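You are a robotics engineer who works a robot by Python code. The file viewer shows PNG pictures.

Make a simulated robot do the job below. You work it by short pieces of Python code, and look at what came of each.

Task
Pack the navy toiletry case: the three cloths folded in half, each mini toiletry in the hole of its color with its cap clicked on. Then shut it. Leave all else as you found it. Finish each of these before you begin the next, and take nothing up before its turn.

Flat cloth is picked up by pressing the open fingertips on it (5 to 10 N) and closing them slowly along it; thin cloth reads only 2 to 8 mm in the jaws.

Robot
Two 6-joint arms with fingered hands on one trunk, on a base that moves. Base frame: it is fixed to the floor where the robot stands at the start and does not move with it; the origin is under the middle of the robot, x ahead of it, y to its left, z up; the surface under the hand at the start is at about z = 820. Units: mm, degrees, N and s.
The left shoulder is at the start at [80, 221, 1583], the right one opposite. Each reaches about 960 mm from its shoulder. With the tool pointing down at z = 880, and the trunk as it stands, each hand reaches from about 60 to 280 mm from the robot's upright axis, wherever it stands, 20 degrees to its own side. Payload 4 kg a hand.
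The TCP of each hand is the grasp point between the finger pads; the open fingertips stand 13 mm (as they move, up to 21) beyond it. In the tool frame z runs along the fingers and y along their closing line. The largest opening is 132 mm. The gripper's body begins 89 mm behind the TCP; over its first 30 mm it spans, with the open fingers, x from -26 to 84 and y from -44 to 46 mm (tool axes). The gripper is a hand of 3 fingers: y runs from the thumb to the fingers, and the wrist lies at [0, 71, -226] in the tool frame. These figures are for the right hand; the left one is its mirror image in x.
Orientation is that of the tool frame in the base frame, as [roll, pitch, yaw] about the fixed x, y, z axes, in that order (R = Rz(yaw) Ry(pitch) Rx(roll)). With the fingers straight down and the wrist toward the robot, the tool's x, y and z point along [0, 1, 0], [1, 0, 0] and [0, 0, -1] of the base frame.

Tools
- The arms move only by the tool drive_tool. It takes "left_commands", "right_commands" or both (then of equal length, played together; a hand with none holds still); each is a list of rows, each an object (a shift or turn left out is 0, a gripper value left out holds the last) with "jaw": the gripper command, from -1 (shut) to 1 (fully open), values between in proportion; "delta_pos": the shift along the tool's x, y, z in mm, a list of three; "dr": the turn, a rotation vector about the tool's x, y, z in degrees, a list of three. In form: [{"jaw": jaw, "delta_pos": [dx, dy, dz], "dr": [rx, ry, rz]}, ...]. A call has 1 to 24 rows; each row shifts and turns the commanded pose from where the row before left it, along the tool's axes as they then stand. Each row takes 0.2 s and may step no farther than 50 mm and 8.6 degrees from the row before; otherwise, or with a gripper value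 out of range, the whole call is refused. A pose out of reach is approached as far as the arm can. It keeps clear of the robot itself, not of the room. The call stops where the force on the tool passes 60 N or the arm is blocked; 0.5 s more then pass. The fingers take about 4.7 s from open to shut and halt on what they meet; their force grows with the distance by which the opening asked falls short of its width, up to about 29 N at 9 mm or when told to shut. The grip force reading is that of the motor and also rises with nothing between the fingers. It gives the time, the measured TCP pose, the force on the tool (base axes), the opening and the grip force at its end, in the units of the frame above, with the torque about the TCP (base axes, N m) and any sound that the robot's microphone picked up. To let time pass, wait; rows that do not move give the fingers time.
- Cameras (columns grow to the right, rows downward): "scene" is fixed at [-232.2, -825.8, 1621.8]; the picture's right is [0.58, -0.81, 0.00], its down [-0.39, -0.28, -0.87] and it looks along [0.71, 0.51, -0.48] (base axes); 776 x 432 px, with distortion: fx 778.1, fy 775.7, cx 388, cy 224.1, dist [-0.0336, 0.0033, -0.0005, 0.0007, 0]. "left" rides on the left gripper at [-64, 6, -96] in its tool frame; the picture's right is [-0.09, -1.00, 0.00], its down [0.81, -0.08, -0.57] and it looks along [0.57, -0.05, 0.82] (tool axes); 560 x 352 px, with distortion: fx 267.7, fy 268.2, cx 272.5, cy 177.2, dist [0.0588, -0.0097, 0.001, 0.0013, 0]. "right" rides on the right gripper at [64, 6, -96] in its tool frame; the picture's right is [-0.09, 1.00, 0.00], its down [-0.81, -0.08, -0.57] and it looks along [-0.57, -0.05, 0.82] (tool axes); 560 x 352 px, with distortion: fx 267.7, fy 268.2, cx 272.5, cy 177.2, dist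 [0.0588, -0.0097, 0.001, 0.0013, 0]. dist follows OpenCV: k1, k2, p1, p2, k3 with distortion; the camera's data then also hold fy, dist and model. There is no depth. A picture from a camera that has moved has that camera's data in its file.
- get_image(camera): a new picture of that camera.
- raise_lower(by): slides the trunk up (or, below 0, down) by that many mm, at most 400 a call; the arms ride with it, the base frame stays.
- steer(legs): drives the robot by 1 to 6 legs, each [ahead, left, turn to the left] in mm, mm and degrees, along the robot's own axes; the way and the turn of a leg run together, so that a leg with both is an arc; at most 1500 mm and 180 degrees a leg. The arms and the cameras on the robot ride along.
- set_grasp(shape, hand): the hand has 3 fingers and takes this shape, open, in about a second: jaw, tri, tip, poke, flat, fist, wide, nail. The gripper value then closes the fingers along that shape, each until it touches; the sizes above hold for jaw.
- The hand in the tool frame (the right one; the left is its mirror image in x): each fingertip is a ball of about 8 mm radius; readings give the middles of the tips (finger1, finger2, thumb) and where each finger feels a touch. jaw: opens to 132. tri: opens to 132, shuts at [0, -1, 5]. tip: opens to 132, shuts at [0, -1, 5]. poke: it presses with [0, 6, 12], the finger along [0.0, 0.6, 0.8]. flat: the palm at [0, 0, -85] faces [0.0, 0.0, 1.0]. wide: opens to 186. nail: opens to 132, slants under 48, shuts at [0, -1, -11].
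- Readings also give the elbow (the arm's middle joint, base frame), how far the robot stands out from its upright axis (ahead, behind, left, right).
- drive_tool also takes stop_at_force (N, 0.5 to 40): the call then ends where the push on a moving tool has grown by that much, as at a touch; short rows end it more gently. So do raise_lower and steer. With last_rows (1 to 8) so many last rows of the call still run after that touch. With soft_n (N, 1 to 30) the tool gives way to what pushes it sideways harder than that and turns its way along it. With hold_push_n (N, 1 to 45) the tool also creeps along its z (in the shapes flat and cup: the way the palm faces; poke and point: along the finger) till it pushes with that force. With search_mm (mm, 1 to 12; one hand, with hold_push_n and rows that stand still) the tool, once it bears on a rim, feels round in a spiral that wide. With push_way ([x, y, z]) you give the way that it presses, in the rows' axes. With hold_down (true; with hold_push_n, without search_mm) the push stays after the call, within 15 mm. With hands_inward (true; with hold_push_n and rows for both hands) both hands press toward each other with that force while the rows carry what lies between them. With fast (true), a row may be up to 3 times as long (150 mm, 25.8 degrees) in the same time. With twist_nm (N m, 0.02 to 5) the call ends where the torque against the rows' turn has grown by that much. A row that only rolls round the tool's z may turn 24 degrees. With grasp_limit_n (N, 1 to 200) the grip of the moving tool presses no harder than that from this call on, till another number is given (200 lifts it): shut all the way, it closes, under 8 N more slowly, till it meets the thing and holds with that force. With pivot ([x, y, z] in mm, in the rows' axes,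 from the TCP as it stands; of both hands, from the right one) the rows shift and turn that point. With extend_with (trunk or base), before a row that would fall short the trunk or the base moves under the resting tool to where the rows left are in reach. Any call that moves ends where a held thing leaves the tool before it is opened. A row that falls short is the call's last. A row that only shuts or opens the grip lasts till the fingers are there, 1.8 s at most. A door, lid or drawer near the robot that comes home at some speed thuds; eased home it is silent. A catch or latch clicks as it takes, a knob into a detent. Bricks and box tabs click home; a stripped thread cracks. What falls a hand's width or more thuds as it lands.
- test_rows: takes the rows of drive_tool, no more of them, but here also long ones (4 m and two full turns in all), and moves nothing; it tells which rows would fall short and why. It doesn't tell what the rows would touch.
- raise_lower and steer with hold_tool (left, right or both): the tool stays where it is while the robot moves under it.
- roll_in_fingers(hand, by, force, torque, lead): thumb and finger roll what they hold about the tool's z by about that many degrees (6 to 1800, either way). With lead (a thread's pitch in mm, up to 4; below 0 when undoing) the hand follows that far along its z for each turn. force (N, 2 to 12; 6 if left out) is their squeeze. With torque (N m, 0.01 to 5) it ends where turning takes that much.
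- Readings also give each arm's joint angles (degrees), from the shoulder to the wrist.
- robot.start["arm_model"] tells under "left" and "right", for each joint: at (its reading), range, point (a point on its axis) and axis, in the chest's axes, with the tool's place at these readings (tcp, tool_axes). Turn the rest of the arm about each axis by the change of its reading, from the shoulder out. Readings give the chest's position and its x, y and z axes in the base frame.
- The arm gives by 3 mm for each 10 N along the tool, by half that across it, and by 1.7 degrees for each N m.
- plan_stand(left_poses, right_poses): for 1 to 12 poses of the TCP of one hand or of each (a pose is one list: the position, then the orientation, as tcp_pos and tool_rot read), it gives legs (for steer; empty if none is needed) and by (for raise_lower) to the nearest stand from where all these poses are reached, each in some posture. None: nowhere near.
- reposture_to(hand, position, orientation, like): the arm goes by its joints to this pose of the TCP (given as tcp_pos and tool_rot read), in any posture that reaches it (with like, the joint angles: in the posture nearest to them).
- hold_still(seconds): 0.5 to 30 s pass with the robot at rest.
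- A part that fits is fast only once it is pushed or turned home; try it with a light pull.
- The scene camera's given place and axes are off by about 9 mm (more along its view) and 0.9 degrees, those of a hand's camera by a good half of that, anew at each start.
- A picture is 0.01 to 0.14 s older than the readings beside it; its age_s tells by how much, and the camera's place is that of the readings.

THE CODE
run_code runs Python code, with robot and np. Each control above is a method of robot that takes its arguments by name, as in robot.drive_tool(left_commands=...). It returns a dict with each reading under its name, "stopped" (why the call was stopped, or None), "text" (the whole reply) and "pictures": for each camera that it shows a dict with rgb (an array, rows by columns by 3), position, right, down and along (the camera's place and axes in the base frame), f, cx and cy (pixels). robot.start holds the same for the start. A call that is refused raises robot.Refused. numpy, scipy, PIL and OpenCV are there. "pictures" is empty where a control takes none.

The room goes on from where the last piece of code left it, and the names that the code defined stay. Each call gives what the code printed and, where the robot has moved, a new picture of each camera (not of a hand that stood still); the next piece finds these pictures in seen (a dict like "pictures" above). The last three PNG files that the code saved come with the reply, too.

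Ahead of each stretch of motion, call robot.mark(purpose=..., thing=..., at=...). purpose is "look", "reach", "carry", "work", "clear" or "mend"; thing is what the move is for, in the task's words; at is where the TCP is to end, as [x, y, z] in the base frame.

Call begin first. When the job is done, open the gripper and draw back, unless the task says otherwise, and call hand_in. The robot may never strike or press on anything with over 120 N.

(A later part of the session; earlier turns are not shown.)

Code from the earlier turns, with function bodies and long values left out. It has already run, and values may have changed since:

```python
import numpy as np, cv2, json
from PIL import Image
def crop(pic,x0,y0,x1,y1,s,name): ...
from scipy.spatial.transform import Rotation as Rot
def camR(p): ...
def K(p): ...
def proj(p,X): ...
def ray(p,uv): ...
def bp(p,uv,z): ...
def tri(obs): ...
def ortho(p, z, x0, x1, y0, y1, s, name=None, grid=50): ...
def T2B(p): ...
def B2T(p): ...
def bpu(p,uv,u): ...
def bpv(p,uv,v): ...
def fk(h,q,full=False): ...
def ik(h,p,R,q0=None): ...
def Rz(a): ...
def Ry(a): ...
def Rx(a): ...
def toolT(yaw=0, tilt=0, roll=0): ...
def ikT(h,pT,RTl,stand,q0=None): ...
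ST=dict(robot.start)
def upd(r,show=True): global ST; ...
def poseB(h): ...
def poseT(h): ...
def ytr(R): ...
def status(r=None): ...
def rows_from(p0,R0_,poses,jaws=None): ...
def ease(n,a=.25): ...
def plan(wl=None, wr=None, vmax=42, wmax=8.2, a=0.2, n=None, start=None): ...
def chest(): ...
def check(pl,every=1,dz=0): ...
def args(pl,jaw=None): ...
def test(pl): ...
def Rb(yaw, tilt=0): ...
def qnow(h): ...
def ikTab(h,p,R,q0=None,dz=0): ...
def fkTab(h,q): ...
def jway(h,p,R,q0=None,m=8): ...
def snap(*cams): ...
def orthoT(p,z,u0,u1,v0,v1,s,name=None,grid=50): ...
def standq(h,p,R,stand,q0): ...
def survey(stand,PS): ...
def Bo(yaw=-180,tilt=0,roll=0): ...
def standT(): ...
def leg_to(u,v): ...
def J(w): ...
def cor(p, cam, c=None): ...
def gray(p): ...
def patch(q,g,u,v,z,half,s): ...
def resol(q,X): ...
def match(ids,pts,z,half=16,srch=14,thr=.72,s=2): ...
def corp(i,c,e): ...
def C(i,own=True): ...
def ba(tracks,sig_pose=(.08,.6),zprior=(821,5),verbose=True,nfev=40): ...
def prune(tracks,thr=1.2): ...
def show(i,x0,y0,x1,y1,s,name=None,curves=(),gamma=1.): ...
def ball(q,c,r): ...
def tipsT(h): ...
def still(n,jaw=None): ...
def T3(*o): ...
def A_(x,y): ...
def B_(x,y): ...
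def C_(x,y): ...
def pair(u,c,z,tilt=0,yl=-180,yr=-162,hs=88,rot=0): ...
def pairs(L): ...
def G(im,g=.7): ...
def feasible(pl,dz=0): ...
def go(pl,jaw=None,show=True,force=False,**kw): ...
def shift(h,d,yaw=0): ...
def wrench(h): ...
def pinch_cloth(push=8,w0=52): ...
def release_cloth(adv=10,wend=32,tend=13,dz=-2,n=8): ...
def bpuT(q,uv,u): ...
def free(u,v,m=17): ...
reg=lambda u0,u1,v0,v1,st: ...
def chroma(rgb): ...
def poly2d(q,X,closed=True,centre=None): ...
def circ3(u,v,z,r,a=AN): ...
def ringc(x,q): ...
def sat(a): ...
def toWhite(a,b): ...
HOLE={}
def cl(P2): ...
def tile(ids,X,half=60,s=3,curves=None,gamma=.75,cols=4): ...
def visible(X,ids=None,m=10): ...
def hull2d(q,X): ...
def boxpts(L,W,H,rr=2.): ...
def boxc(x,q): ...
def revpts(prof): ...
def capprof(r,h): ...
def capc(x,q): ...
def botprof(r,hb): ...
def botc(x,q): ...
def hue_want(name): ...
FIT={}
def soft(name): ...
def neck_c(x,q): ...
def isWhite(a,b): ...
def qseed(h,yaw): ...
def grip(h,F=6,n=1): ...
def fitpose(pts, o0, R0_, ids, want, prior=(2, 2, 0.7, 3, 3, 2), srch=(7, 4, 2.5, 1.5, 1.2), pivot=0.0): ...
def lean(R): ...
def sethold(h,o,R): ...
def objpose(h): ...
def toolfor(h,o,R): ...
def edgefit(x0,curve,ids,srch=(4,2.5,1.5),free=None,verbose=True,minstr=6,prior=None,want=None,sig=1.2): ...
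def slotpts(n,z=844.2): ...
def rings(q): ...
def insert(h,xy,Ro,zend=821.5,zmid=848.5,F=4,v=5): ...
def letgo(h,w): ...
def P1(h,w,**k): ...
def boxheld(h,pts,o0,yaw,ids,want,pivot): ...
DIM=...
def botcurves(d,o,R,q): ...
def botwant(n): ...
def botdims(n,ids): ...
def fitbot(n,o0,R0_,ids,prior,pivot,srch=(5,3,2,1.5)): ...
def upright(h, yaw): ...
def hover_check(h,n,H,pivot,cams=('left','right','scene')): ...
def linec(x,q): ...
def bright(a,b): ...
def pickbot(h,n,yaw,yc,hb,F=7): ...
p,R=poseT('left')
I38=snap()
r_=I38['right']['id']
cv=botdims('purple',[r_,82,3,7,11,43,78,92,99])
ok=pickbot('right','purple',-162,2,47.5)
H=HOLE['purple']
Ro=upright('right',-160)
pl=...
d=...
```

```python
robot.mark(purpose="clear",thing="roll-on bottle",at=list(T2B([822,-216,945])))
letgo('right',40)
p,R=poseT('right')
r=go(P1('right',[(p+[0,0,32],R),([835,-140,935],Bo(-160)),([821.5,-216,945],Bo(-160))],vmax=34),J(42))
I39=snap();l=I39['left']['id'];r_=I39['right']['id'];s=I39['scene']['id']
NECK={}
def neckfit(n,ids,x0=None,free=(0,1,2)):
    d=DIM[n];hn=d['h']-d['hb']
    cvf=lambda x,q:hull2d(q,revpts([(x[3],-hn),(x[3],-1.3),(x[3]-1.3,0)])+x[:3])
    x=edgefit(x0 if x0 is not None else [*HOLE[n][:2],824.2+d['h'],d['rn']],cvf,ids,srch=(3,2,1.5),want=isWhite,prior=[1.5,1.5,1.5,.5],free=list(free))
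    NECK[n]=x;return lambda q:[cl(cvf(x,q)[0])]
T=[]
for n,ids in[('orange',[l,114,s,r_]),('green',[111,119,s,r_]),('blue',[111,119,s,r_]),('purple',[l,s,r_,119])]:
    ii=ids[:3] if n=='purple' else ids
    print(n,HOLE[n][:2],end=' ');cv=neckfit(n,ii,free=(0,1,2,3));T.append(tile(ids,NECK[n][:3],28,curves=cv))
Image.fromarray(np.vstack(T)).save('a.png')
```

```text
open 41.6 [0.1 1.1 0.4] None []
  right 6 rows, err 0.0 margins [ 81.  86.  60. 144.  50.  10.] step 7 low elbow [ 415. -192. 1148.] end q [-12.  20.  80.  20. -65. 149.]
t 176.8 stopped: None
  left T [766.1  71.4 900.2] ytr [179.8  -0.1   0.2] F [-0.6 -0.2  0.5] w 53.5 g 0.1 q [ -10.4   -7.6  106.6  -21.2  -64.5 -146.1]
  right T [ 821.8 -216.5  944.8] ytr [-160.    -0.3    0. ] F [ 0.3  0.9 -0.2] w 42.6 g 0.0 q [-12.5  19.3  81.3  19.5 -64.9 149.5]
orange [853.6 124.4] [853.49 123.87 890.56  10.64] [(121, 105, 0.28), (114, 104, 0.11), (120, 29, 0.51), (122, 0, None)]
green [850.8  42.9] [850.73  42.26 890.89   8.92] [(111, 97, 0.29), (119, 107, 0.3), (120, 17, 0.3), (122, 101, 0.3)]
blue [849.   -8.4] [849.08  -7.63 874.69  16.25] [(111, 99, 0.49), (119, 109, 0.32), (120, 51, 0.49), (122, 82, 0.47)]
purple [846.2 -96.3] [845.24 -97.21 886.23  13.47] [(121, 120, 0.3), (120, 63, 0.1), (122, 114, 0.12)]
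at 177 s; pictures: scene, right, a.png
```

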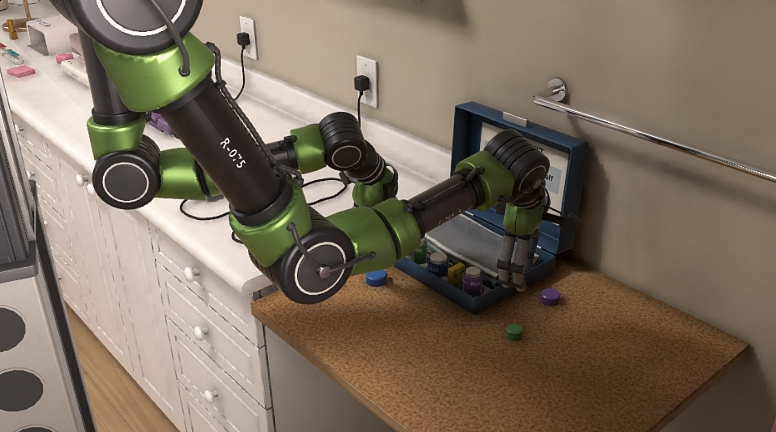

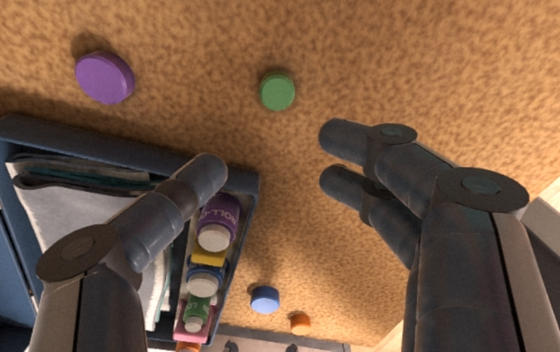

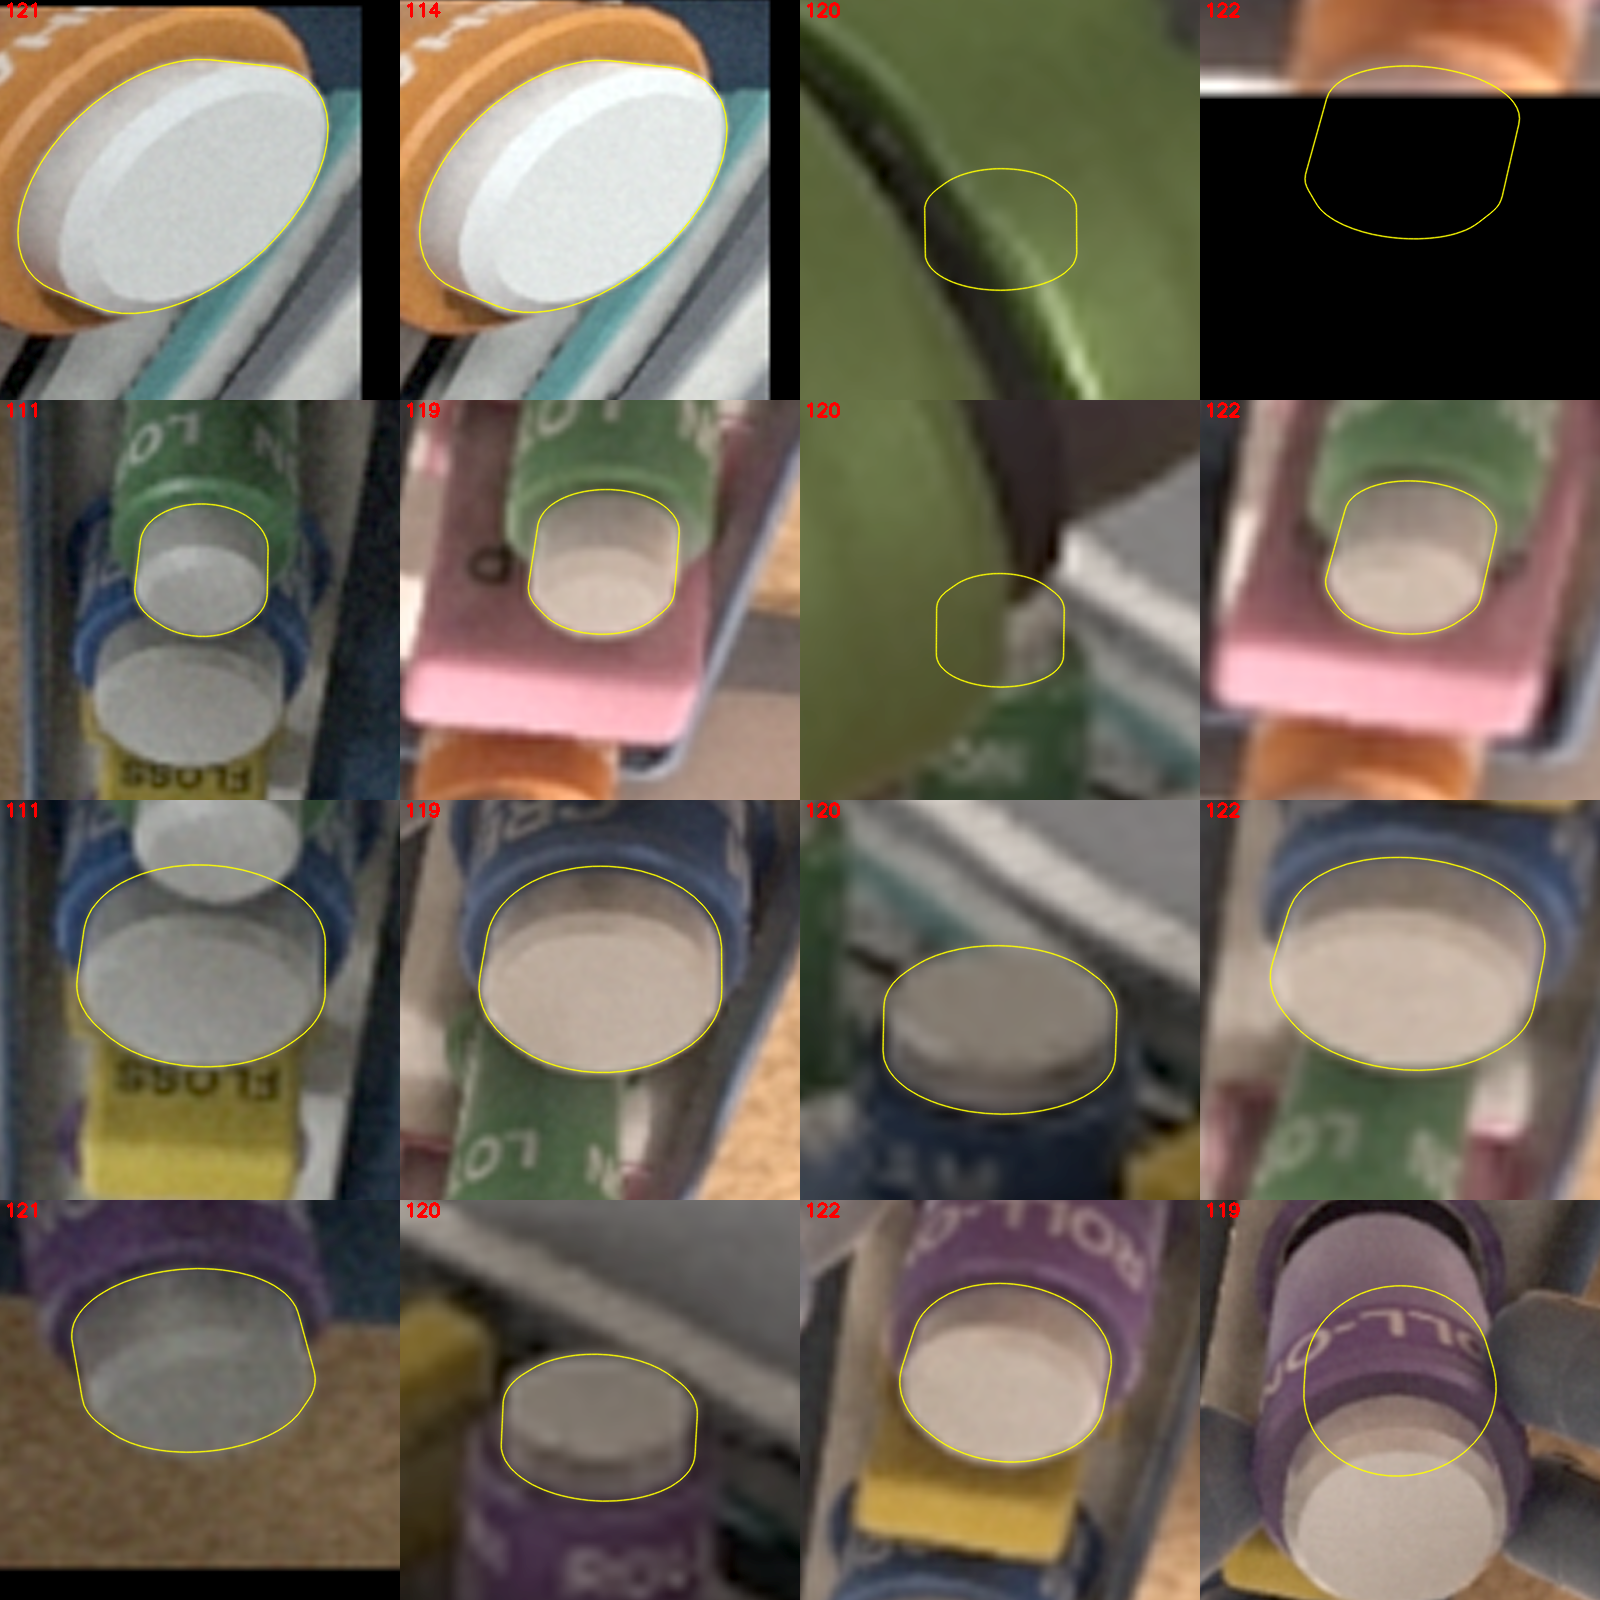

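```python
FIT['bluecap']=edgefit(FIT['bluecap'],capc,[l,114,95,97,88,106,r_,119,3,4],srch=(2.5,1.5),want=soft('blue'))
def capcurves(x,o,R,q):
    return hull2d(q,revpts(capprof(x[2],x[3]))@R.T+o)
def capwant(n): return soft(n) if n!='orange' else (lambda a,b:np.clip((sat(a)-sat(b))*8,.05,1)*(sat(a)>.45))
def fitcap(n,o0,R0_,ids,prior,srch=(4,2.5,1.5)):
    c0=o0+R0_@[0,0,9]
    def pose(x):
        R=Rot.from_rotvec(np.radians([x[3],x[4],0])).as_matrix()@R0_;return c0+x[:3]-R@[0,0,9],R
    cvf=lambda x,q:capcurves(FIT[n+'cap'],*pose(x),q)
    x=edgefit(np.zeros(5),cvf,ids,srch=srch,want=capwant(n),prior=prior)
    def cv(q):
        o,R=pose(x);c=FIT[n+'cap'];return [cl(cvf(x,q)[0]),cl(proj(q,circ3(0,0,c[3],c[2]-1.5)@R.T+o))]
    return (*pose(x),cv)
def pickcap(h,n,yaw,yc,F=10,via=None,w=None):
    xy=FIT[n+'cap'][:2];Rt=Bo(yaw);p=np.array([xy[0],xy[1],820.3+10+4.8])-Rt[:,1]*yc
    robot.mark(purpose="reach",thing=n+" cap",at=list(T2B(p)))
    go(P1(h,(via or [])+[(p+[0,0,26],Rt),(p+[0,0,12],Rt),(p,Rt)],vmax=24),None if w is None else J(w));Ib=snap(h)[h]['id']
    o,R,cv0=fitcap(n,np.array([*xy,820.3]),np.eye(3),[Ib],(2,2,.1,.1,.1));print('before grip',o)
    grip(h,F);i=snap(h)[h]['id']
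    o,R,cv=fitcap(n,o+[0,0,.2],np.eye(3),[i],(3,3,.4,2.5,2.5));sethold(h,o,R)
    Image.fromarray(np.hstack([cv2.resize(tile([k],[*xy,830],36,curves=c,cols=1),None,fx=2,fy=2) for k,c in((Ib,cv0),(i,cv))])).save('b.png')
    return np.linalg.norm(lean(R))<6 and ST[h+'_gripper_force']>3
ok=pickcap('left','blue',-140,2.3,F=10)
```

```text
[764.15  71.41  20.33  16.1 ] [(121, 111, 0.3), (114, 112, 0.28), (95, 108, 0.29), (97, 74, 0.3), (88, 118, 0.3), (106, 89, 0.31), (122, 102, 0.47), (119, 91, 0.49), (3, 120, 0.11), (4, 119, 0.12)]
  left 7 rows, err 0.0 margins [ 92.  59.  42. 125.  34.  31.] step 9 low elbow [ 407.  244. 1110.] end q [ -15.   -1.   88.  -39.  -79. -100.]
t 178.7 stopped: None
  left T [765.9  72.8 835.6] ytr [-139.6    0.1   -0.1] F [-0.4 -0.4  0.5] w 53.5 g 0.1 q [-15.   -1.1  89.2 -39.3 -79.5 -99.8]
  right T [ 822.1 -216.6  944.8] ytr [-160.    -0.3    0.1] F [0.3 0.8 0. ] w 42.6 g 0.2 q [-12.5  19.3  81.3  19.4 -64.9 149.5]
[-0.3   0.22  0.01 -0.    0.  ] [(123, 110, 0.29)]
before grip [763.8  71.6 820.3]
t 180.4 stopped: None left_touch: [[-8.5, 20.7, 4.5], [8.7, 20.8, 5.1], [-0.2, -17.4, 4.1]]
  left T [765.7  72.9 835.4] ytr [-139.7    0.1   -0.1] F [-0.5 -0.5  0.8] w 36.3 g 10.4 q [-15.   -1.1  89.2 -39.3 -79.5 -99.9]
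  right T [ 822.1 -216.6  944.9] ytr [-160.    -0.3    0.1] F [ 0.5  0.6 -0.2] w 42.6 g 0.0 q [-12.5  19.4  81.3  19.4 -64.9 149.5]
[[-12.7, 26.2, 5.5], [11.6, 25.6, 4.9], [-0.1, -25.4, 3.0]] ['left_touch: [[-8.5, 20.7, 4.5], [8.7, 20.8, 5.1], [-0.2, -17.4, 4.1]]']
[ 0.01 -0.23  0.16 -0.96 -1.48] [(124, 92, 0.24)]
object bottom [764.09  71.26 820.68] lean [-1.48  0.96] yaw 0.0 in tool [ 0.25  2.28 14.72]
at 180 s; pictures: scene, left, b.png
```

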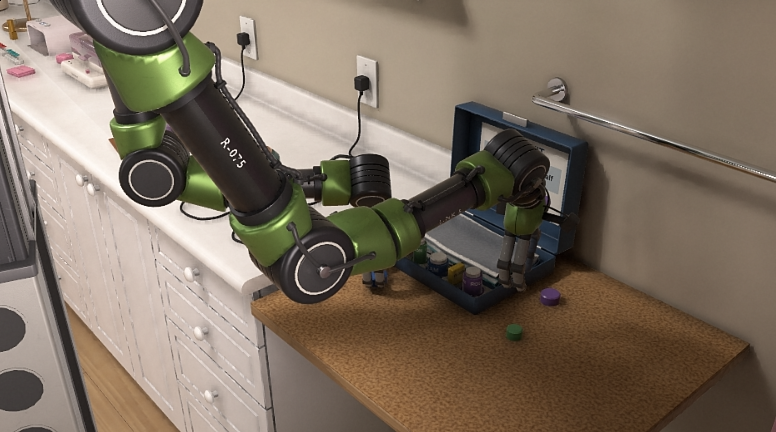

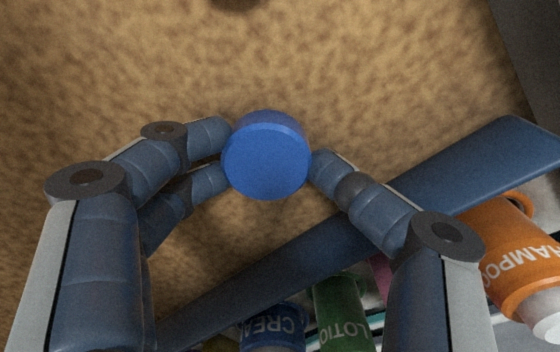

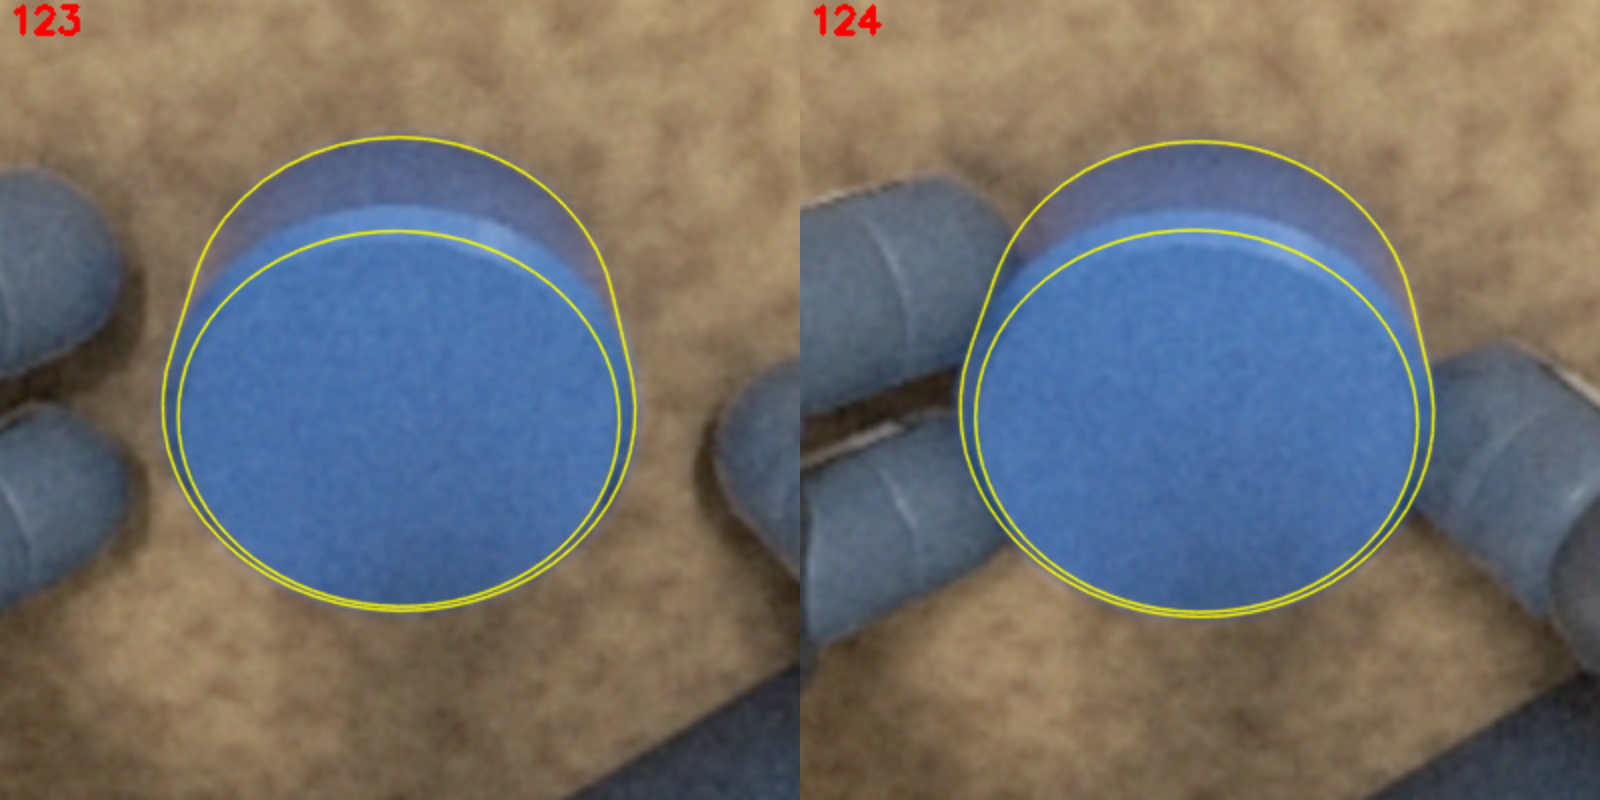

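```python
sethold('left',np.array([763.9,71.4,820.4]),Rot.from_rotvec(np.radians([-.25,-.4,0])).as_matrix())
def caphover(h,n,ids_extra=True):
    I=snap();ids=[I[c]['id'] for c in('left','right','scene')]
    o0,R0_=objpose(h)
    o,R,cv=fitcap(n,o0,R0_,ids,(1.2,1.2,.5,1,1),srch=(2.5,1.5));print('fit bottom',o,'lean',lean(R),'| by kinematics',o0,lean(R0_),'| neck',NECK[n][:3])
    x=NECK[n];hn=8.5
    nk=lambda q:[cl(hull2d(q,revpts([(x[3],-hn),(x[3],-1.3),(x[3]-1.3,0)])+x[:3])[0])]
    Image.fromarray(cv2.resize(tile(ids,x[:3]+[0,0,6],36,curves=lambda q:cv(q)[:1]+nk(q),cols=3),None,fx=1.5,fy=1.5,interpolation=cv2.INTER_CUBIC)).save('a.png')
    return o,R
N=NECK['blue'];Ro=upright('left',-182)
robot.mark(purpose="carry",thing="blue cap",at=list(T2B(toolfor('left',[N[0],N[1],866],Ro)[0])))
pl=P1('left',[toolfor('left',[764,70,850],upright('left',-143)),toolfor('left',[785,15,884],upright('left',-168)),toolfor('left',[N[0]-12,N[1],887],Ro),toolfor('left',[N[0],N[1],880],Ro)],vmax=26)
r=go(pl);o,R=caphover('left','blue')
```

```text
object bottom [763.9  71.4 820.4] lean [-0.4   0.25] yaw 0.0 in tool [ 0.02  2.33 15.  ]
  left 8 rows, err 0.0 margins [ 89.  65.  50. 125.  34.  28.] step 7 low elbow [ 430.  228. 1111.] end q [ -14.   11.   85.  -23.  -62. -144.]
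t 182.7 stopped: None left_touch: [[-9.7, 20.8, 4.8], [8.4, 21.0, 5.4], [0.1, -18.4, 3.8]]
  left T [851.6  -8.1 894.6] ytr [178.2   0.2  -0.6] F [-0.3 -0.1  0.5] w 36.3 g 9.5 q [ -13.5   10.2   85.6  -23.   -62.8 -143.5]
  right T [ 821.8 -216.5  944.9] ytr [-160.    -0.3    0.1] F [ 0.5  0.6 -0.3] w 42.6 g 0.0 q [-12.5  19.3  81.4  19.4 -65.  149.5]
[ 0.8  -0.1   0.65  0.43 -0.41] [(126, 80, 0.54), (127, 99, 0.32), (125, 84, 0.32)]
fit bottom [850.1  -7.9 880.3] lean [-0.5 -0.5] | by kinematics [849.2  -7.9 879.6] [-0. -0.] | neck [849.1  -7.6 874.7]
at 183 s; pictures: scene, left, a.png
```

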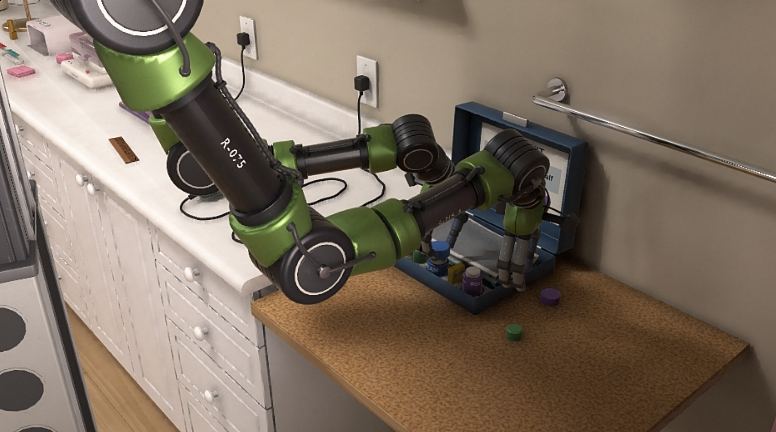

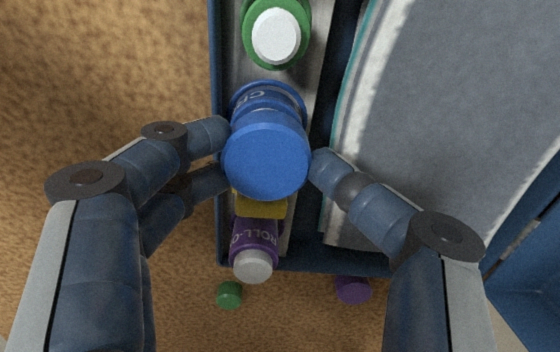

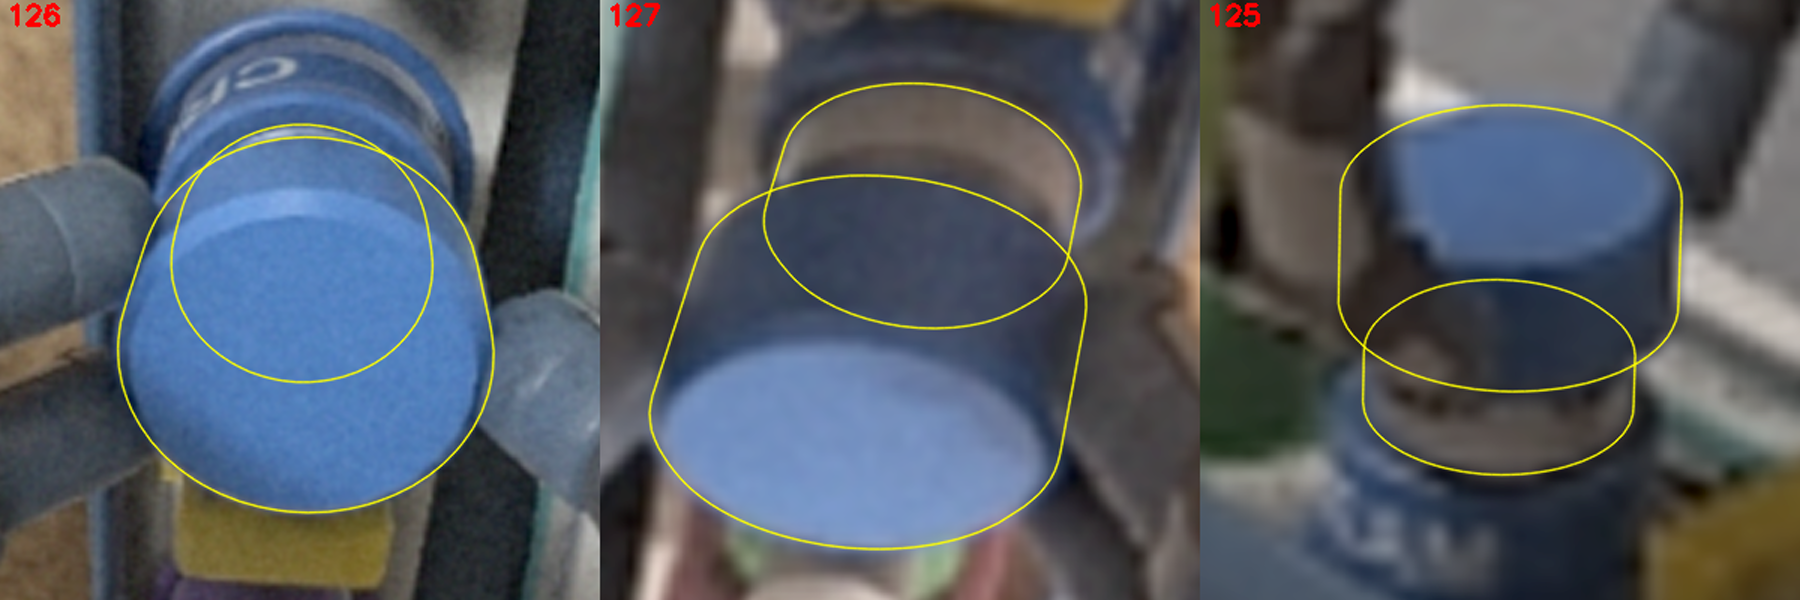

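```python
sethold('left',(o+objpose('left')[0])/2+[.2,0,0],np.eye(3)@upright('left',-182))
def say(r): print([x for x in r['text'].split('\n') if not any(x.startswith(k) for k in('left_t','right_t','left_f','right_f','left_g','right_g','left_s','right_s','left_j','right_j','left_e','right_e','left j','right j','chest','trunk','robot x','stands','clock')) or 'touch' in x])
def capdown(h,n,yaw,F=6):
    N=NECK[n];Ro=upright(h,yaw)
    pl=P1(h,[toolfor(h,[N[0],N[1],N[2]+2.5],Ro),toolfor(h,[N[0],N[1],N[2]],Ro),toolfor(h,[N[0],N[1],N[2]-11],Ro)],vmax=2.5,wmax=1,a=.1)
    r=go(pl,stop_at_force=F);o,R=objpose(h);print('cap bottom',o,'depth %.1f'%(N[2]-o[2]));say(r);return r
robot.mark(purpose="work",thing="blue cap",at=list(T2B(toolfor('left',[N[0],N[1],866],Ro)[0])))
r=capdown('left','blue',-182)
I40=snap();Image.fromarray(cv2.resize(tile([I40[c]['id'] for c in('left','right','scene')],N[:3],36,cols=3),None,fx=1.5,fy=1.5,interpolation=cv2.INTER_CUBIC)).save('a.png')
```

```text
object bottom [849.86  -7.88 879.93] lean [0. 0.] yaw -42.3 in tool [ 0.01  1.7  14.68]
  left 7 rows, err 0.0 margins [ 93.  77.  63. 140.  53.  29.] step 1 low elbow [ 496.  185. 1126.] end q [ -14.   11.   82.  -24.  -60. -142.]
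t 184.4 stopped: None left_touch: [[-9.7, 19.9, 4.4], [8.6, 20.1, 4.3], [-0.6, -19.0, 4.6]]
  left T [850.6  -7.8 881.2] ytr [177.7   0.1  -0.6] F [-1.3 -0.2  6. ] w 36.0 g 9.6 q [ -13.5   10.1   83.5  -23.2  -60.3 -143.1]
  right T [ 821.5 -216.6  945.1] ytr [-160.    -0.3    0.1] F [ 0.2  0.9 -0.3] w 42.6 g 0.0 q [-12.5  19.3  81.3  19.4 -64.9 149.5]
  !! left off target by [-0.2  0.   2.8]
cap bottom [848.9  -7.6 866.5] depth 8.2
['left_touch: [[-9.7, 19.9, 4.4], [8.6, 20.1, 4.3], [-0.6, -19.0, 4.6]]']
at 184 s; pictures: scene, left, a.png
```

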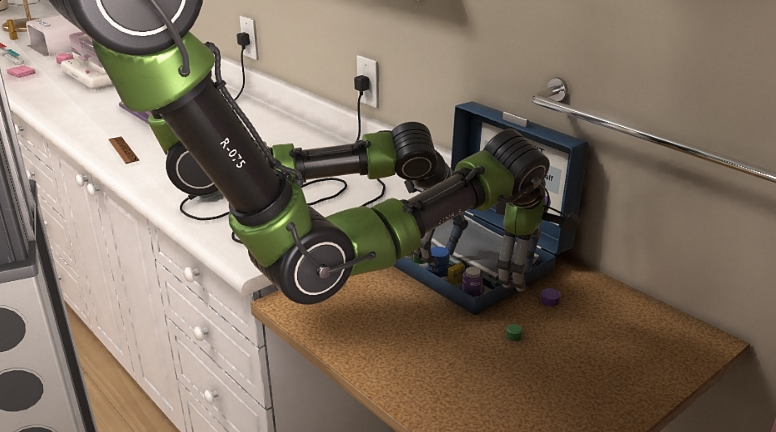

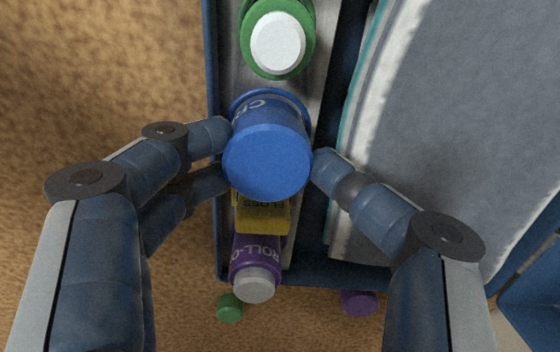

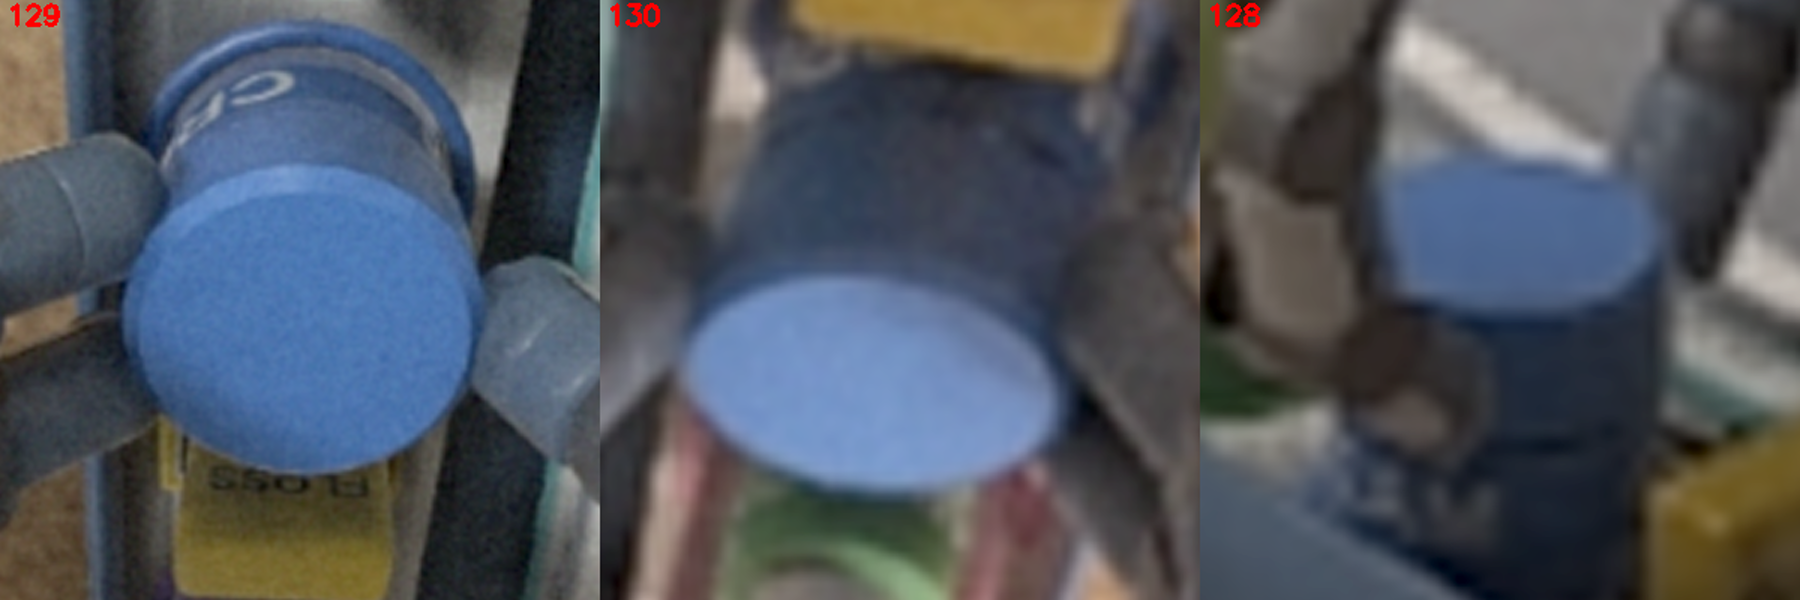

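```python
r=upd(robot.drive_tool(left_commands=still(7,-1),hold_push_n=18,grasp_limit_n=18));print(r['text']);print(objpose('left')[0])
I41=snap();Image.fromarray(cv2.resize(tile([I41[c]['id'] for c in('left','right','scene')],N[:3],36,cols=3),None,fx=1.5,fy=1.5,interpolation=cv2.INTER_CUBIC)).save('a.png')
```

```text
t 186.3 stopped: None left_touch: [[-10.1, 20.1, 3.1], [8.7, 21.3, 4.1], [-0.3, -18.4, 3.3]] heard: snap
  left T [851.6  -8.7 878.1] ytr [177.7   0.1  -0.5] F [-3.8  0.4 17.3] w 36.3 g 18.2 q [ -13.4   10.6   82.3  -23.2  -59.7 -142.8]
  right T [ 821.2 -216.7  945.3] ytr [-160.    -0.4    0.1] F [ 0.4  0.8 -0.2] w 42.6 g 0.1 q [-12.5  19.5  81.   19.5 -64.8 149.4]
clock: 186.3
left_tcp_pos: [828.9, -195.7, 878.1]
left_tool_rot: [179.9, 0.5, -105.0]
left_ft_force: [-3.6, 1.2, 17.3]
left_mean force: [-3.07, 0.85, 14.3]
left_ft_torque: [0.18, 0.06, 0.01]
left_gripper_width: 36.3
left_gripper_force: 18.2
left_shape: jaw
left_fingertips: [[-11.5, 25.7, 3.0], [12.0, 23.9, 3.4], [-0.1, -24.1, 4.1]]
left_touch: [[-10.1, 20.1, 3.1], [8.7, 21.3, 4.1], [-0.3, -18.4, 3.3]]
left_joint angles: [-13.4, 10.6, 0.0, 82.3, -23.2, -59.7, -142.8]
left_elbow: [524.0, 70.0, 1125.0]
right_tcp_pos: [753.5, -391.9, 945.3]
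right_tool_rot: [-179.6, -0.1, -82.7]
right_ft_force: [0.6, 0.7, -0.2]
right_mean force: [0.51, 0.7, -0.21]
right_ft_torque: [-0.09, 0.1, -0.03]
right_gripper_width: 42.6
right_gripper_force: 0.1
right_shape: jaw
right_fingertips: [[12.1, 27.8, 5.6], [-12.2, 28.4, 4.9], [0.0, -29.6, 3.7]]
right_joint angles: [-12.5, 19.5, 0.0, 81.0, 19.5, -64.8, 149.4]
right_elbow: [360.0, -279.0, 1146.0]
left joints allow a turn about the tool's z of: [20.0, -120.0]
trunk travel left (down, up): [-739.0, 101.0]
robot x, y, heading: [264.2, 4.3, -32.9]
stands out: [690.0, 290.0, 310.0, 310.0]
chest position: [263.8, 5.2, 1486.9]
chest axes: [[0.8377, -0.5462, -0.0006], [0.5462, 0.8377, 0.0003], [0.0004, -0.0006, 1.0]]
heard: snap
[849.9  -8.5 863.4]
at 186 s; pictures: scene, left, a.png
```

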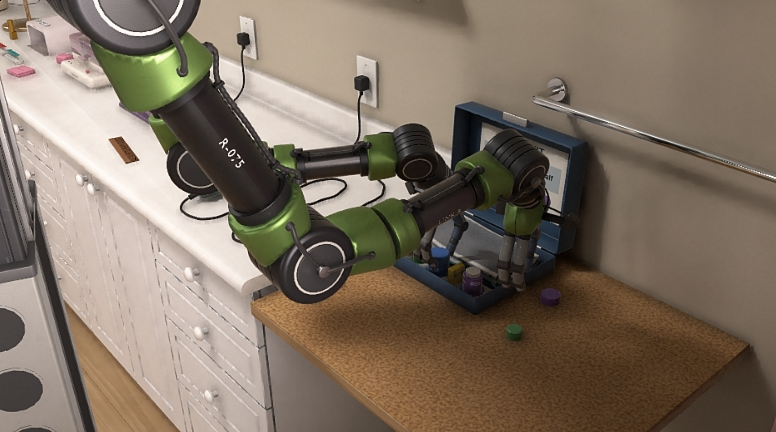

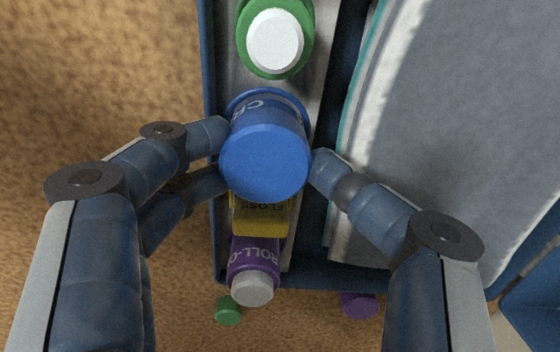

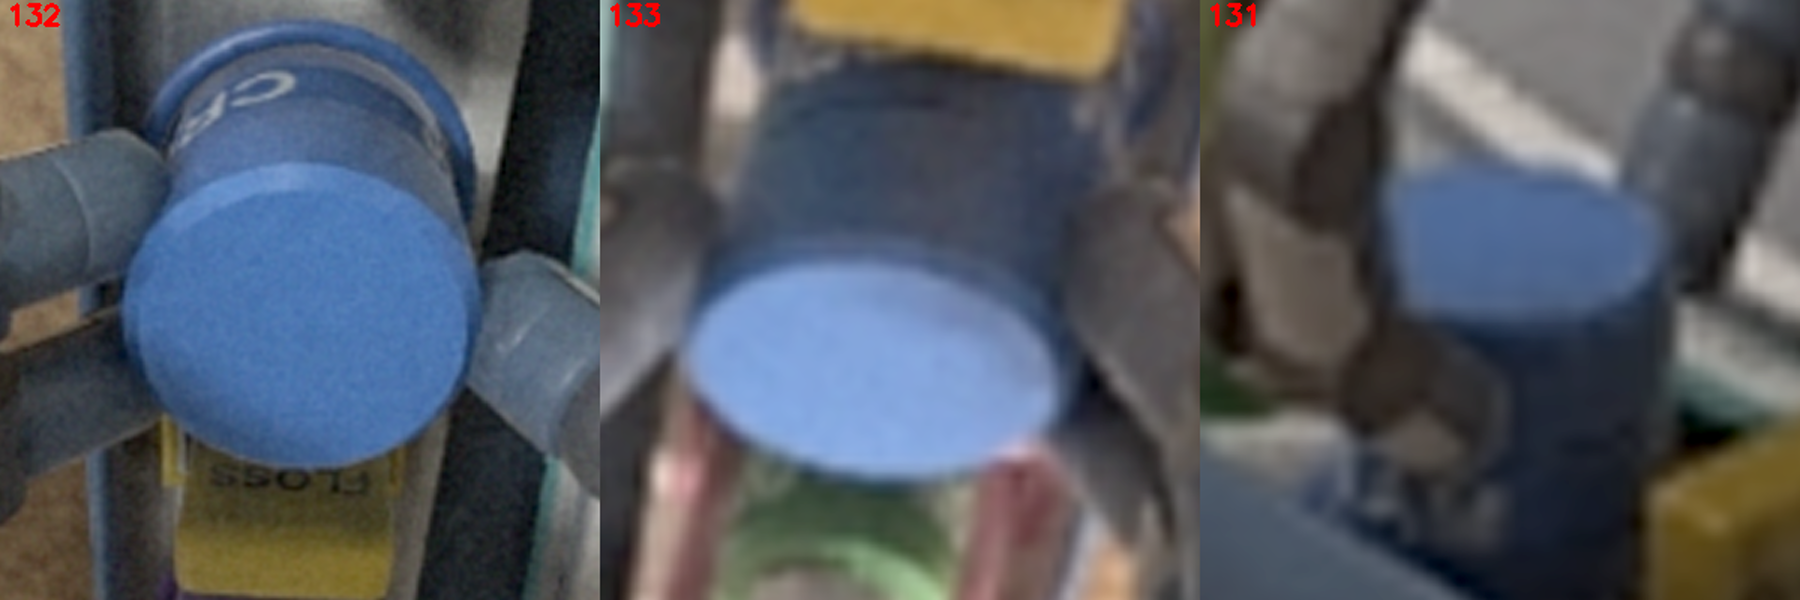

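```python
def zrows(h,dzs,jaw=None):
    p,R=poseT(h);return [dict(delta_pos=[float(x) for x in R.T@np.array([0,0,dz])],dr=[0,0,0],**({} if jaw is None else {'jaw':jaw})) for dz in dzs]
r=upd(robot.drive_tool(left_commands=zrows('left',[4,4,3])));print(objpose('left')[0])
I42=snap();Image.fromarray(cv2.resize(tile([I42[c]['id'] for c in('left','right','scene')],N[:3],36,cols=3),None,fx=1.5,fy=1.5,interpolation=cv2.INTER_CUBIC)).save('a.png')
```

```text
t 187.6 stopped: None left_touch: [[-10.1, 20.5, 3.3], [8.9, 19.9, 3.6], [-0.8, -17.7, 3.9]]
  left T [851.   -8.2 881. ] ytr [177.7   0.2  -0.6] F [-0.1  0.4 -1.1] w 36.3 g 18.0 q [ -13.5   10.1   83.5  -23.2  -60.5 -143.1]
  right T [ 822.1 -216.7  945.1] ytr [-160.    -0.3    0.1] F [ 0.2  0.9 -0.6] w 42.6 g 0.1 q [-12.5  19.3  81.5  19.4 -65.  149.5]
[849.3  -8.  866.3]
at 188 s; pictures: scene, a.png
```

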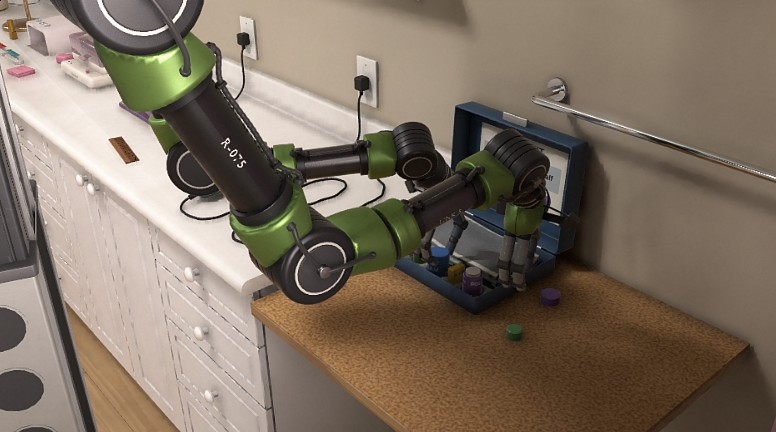

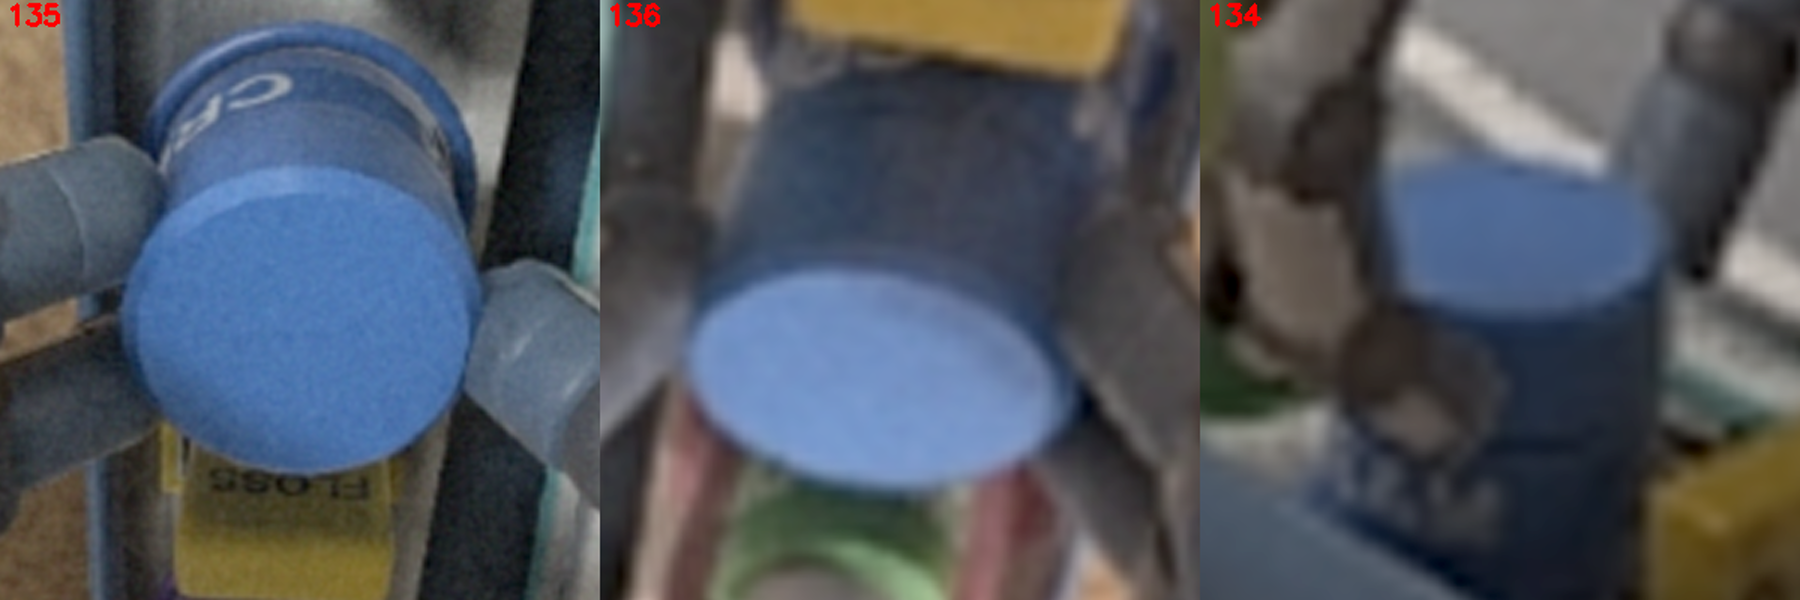

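```python
r=upd(robot.drive_tool(left_commands=zrows('left',[2.5,2])));print(objpose('left')[0])
I43=snap();Image.fromarray(cv2.resize(tile([I43[c]['id'] for c in('left','right','scene')],N[:3],36,cols=3),None,fx=1.5,fy=1.5,interpolation=cv2.INTER_CUBIC)).save('a.png')
```

```text
t 188.3 stopped: None left_touch: [[-10.5, 21.4, 3.5], [9.2, 20.4, 4.8], [-1.0, -17.9, 4.1]]
  left T [851.1  -7.8 885.1] ytr [177.8   0.3  -0.5] F [-0.7 -0.6 -0.9] w 36.3 g 18.3 q [ -13.5   10.1   84.2  -23.   -61.1 -143.4]
  right T [ 822.  -216.7  945. ] ytr [-160.    -0.3    0.1] F [ 0.1  0.7 -0.4] w 42.6 g 0.0 q [-12.5  19.3  81.4  19.4 -65.  149.5]
[849.4  -7.6 870.4]
at 188 s; pictures: scene, left, a.png
```

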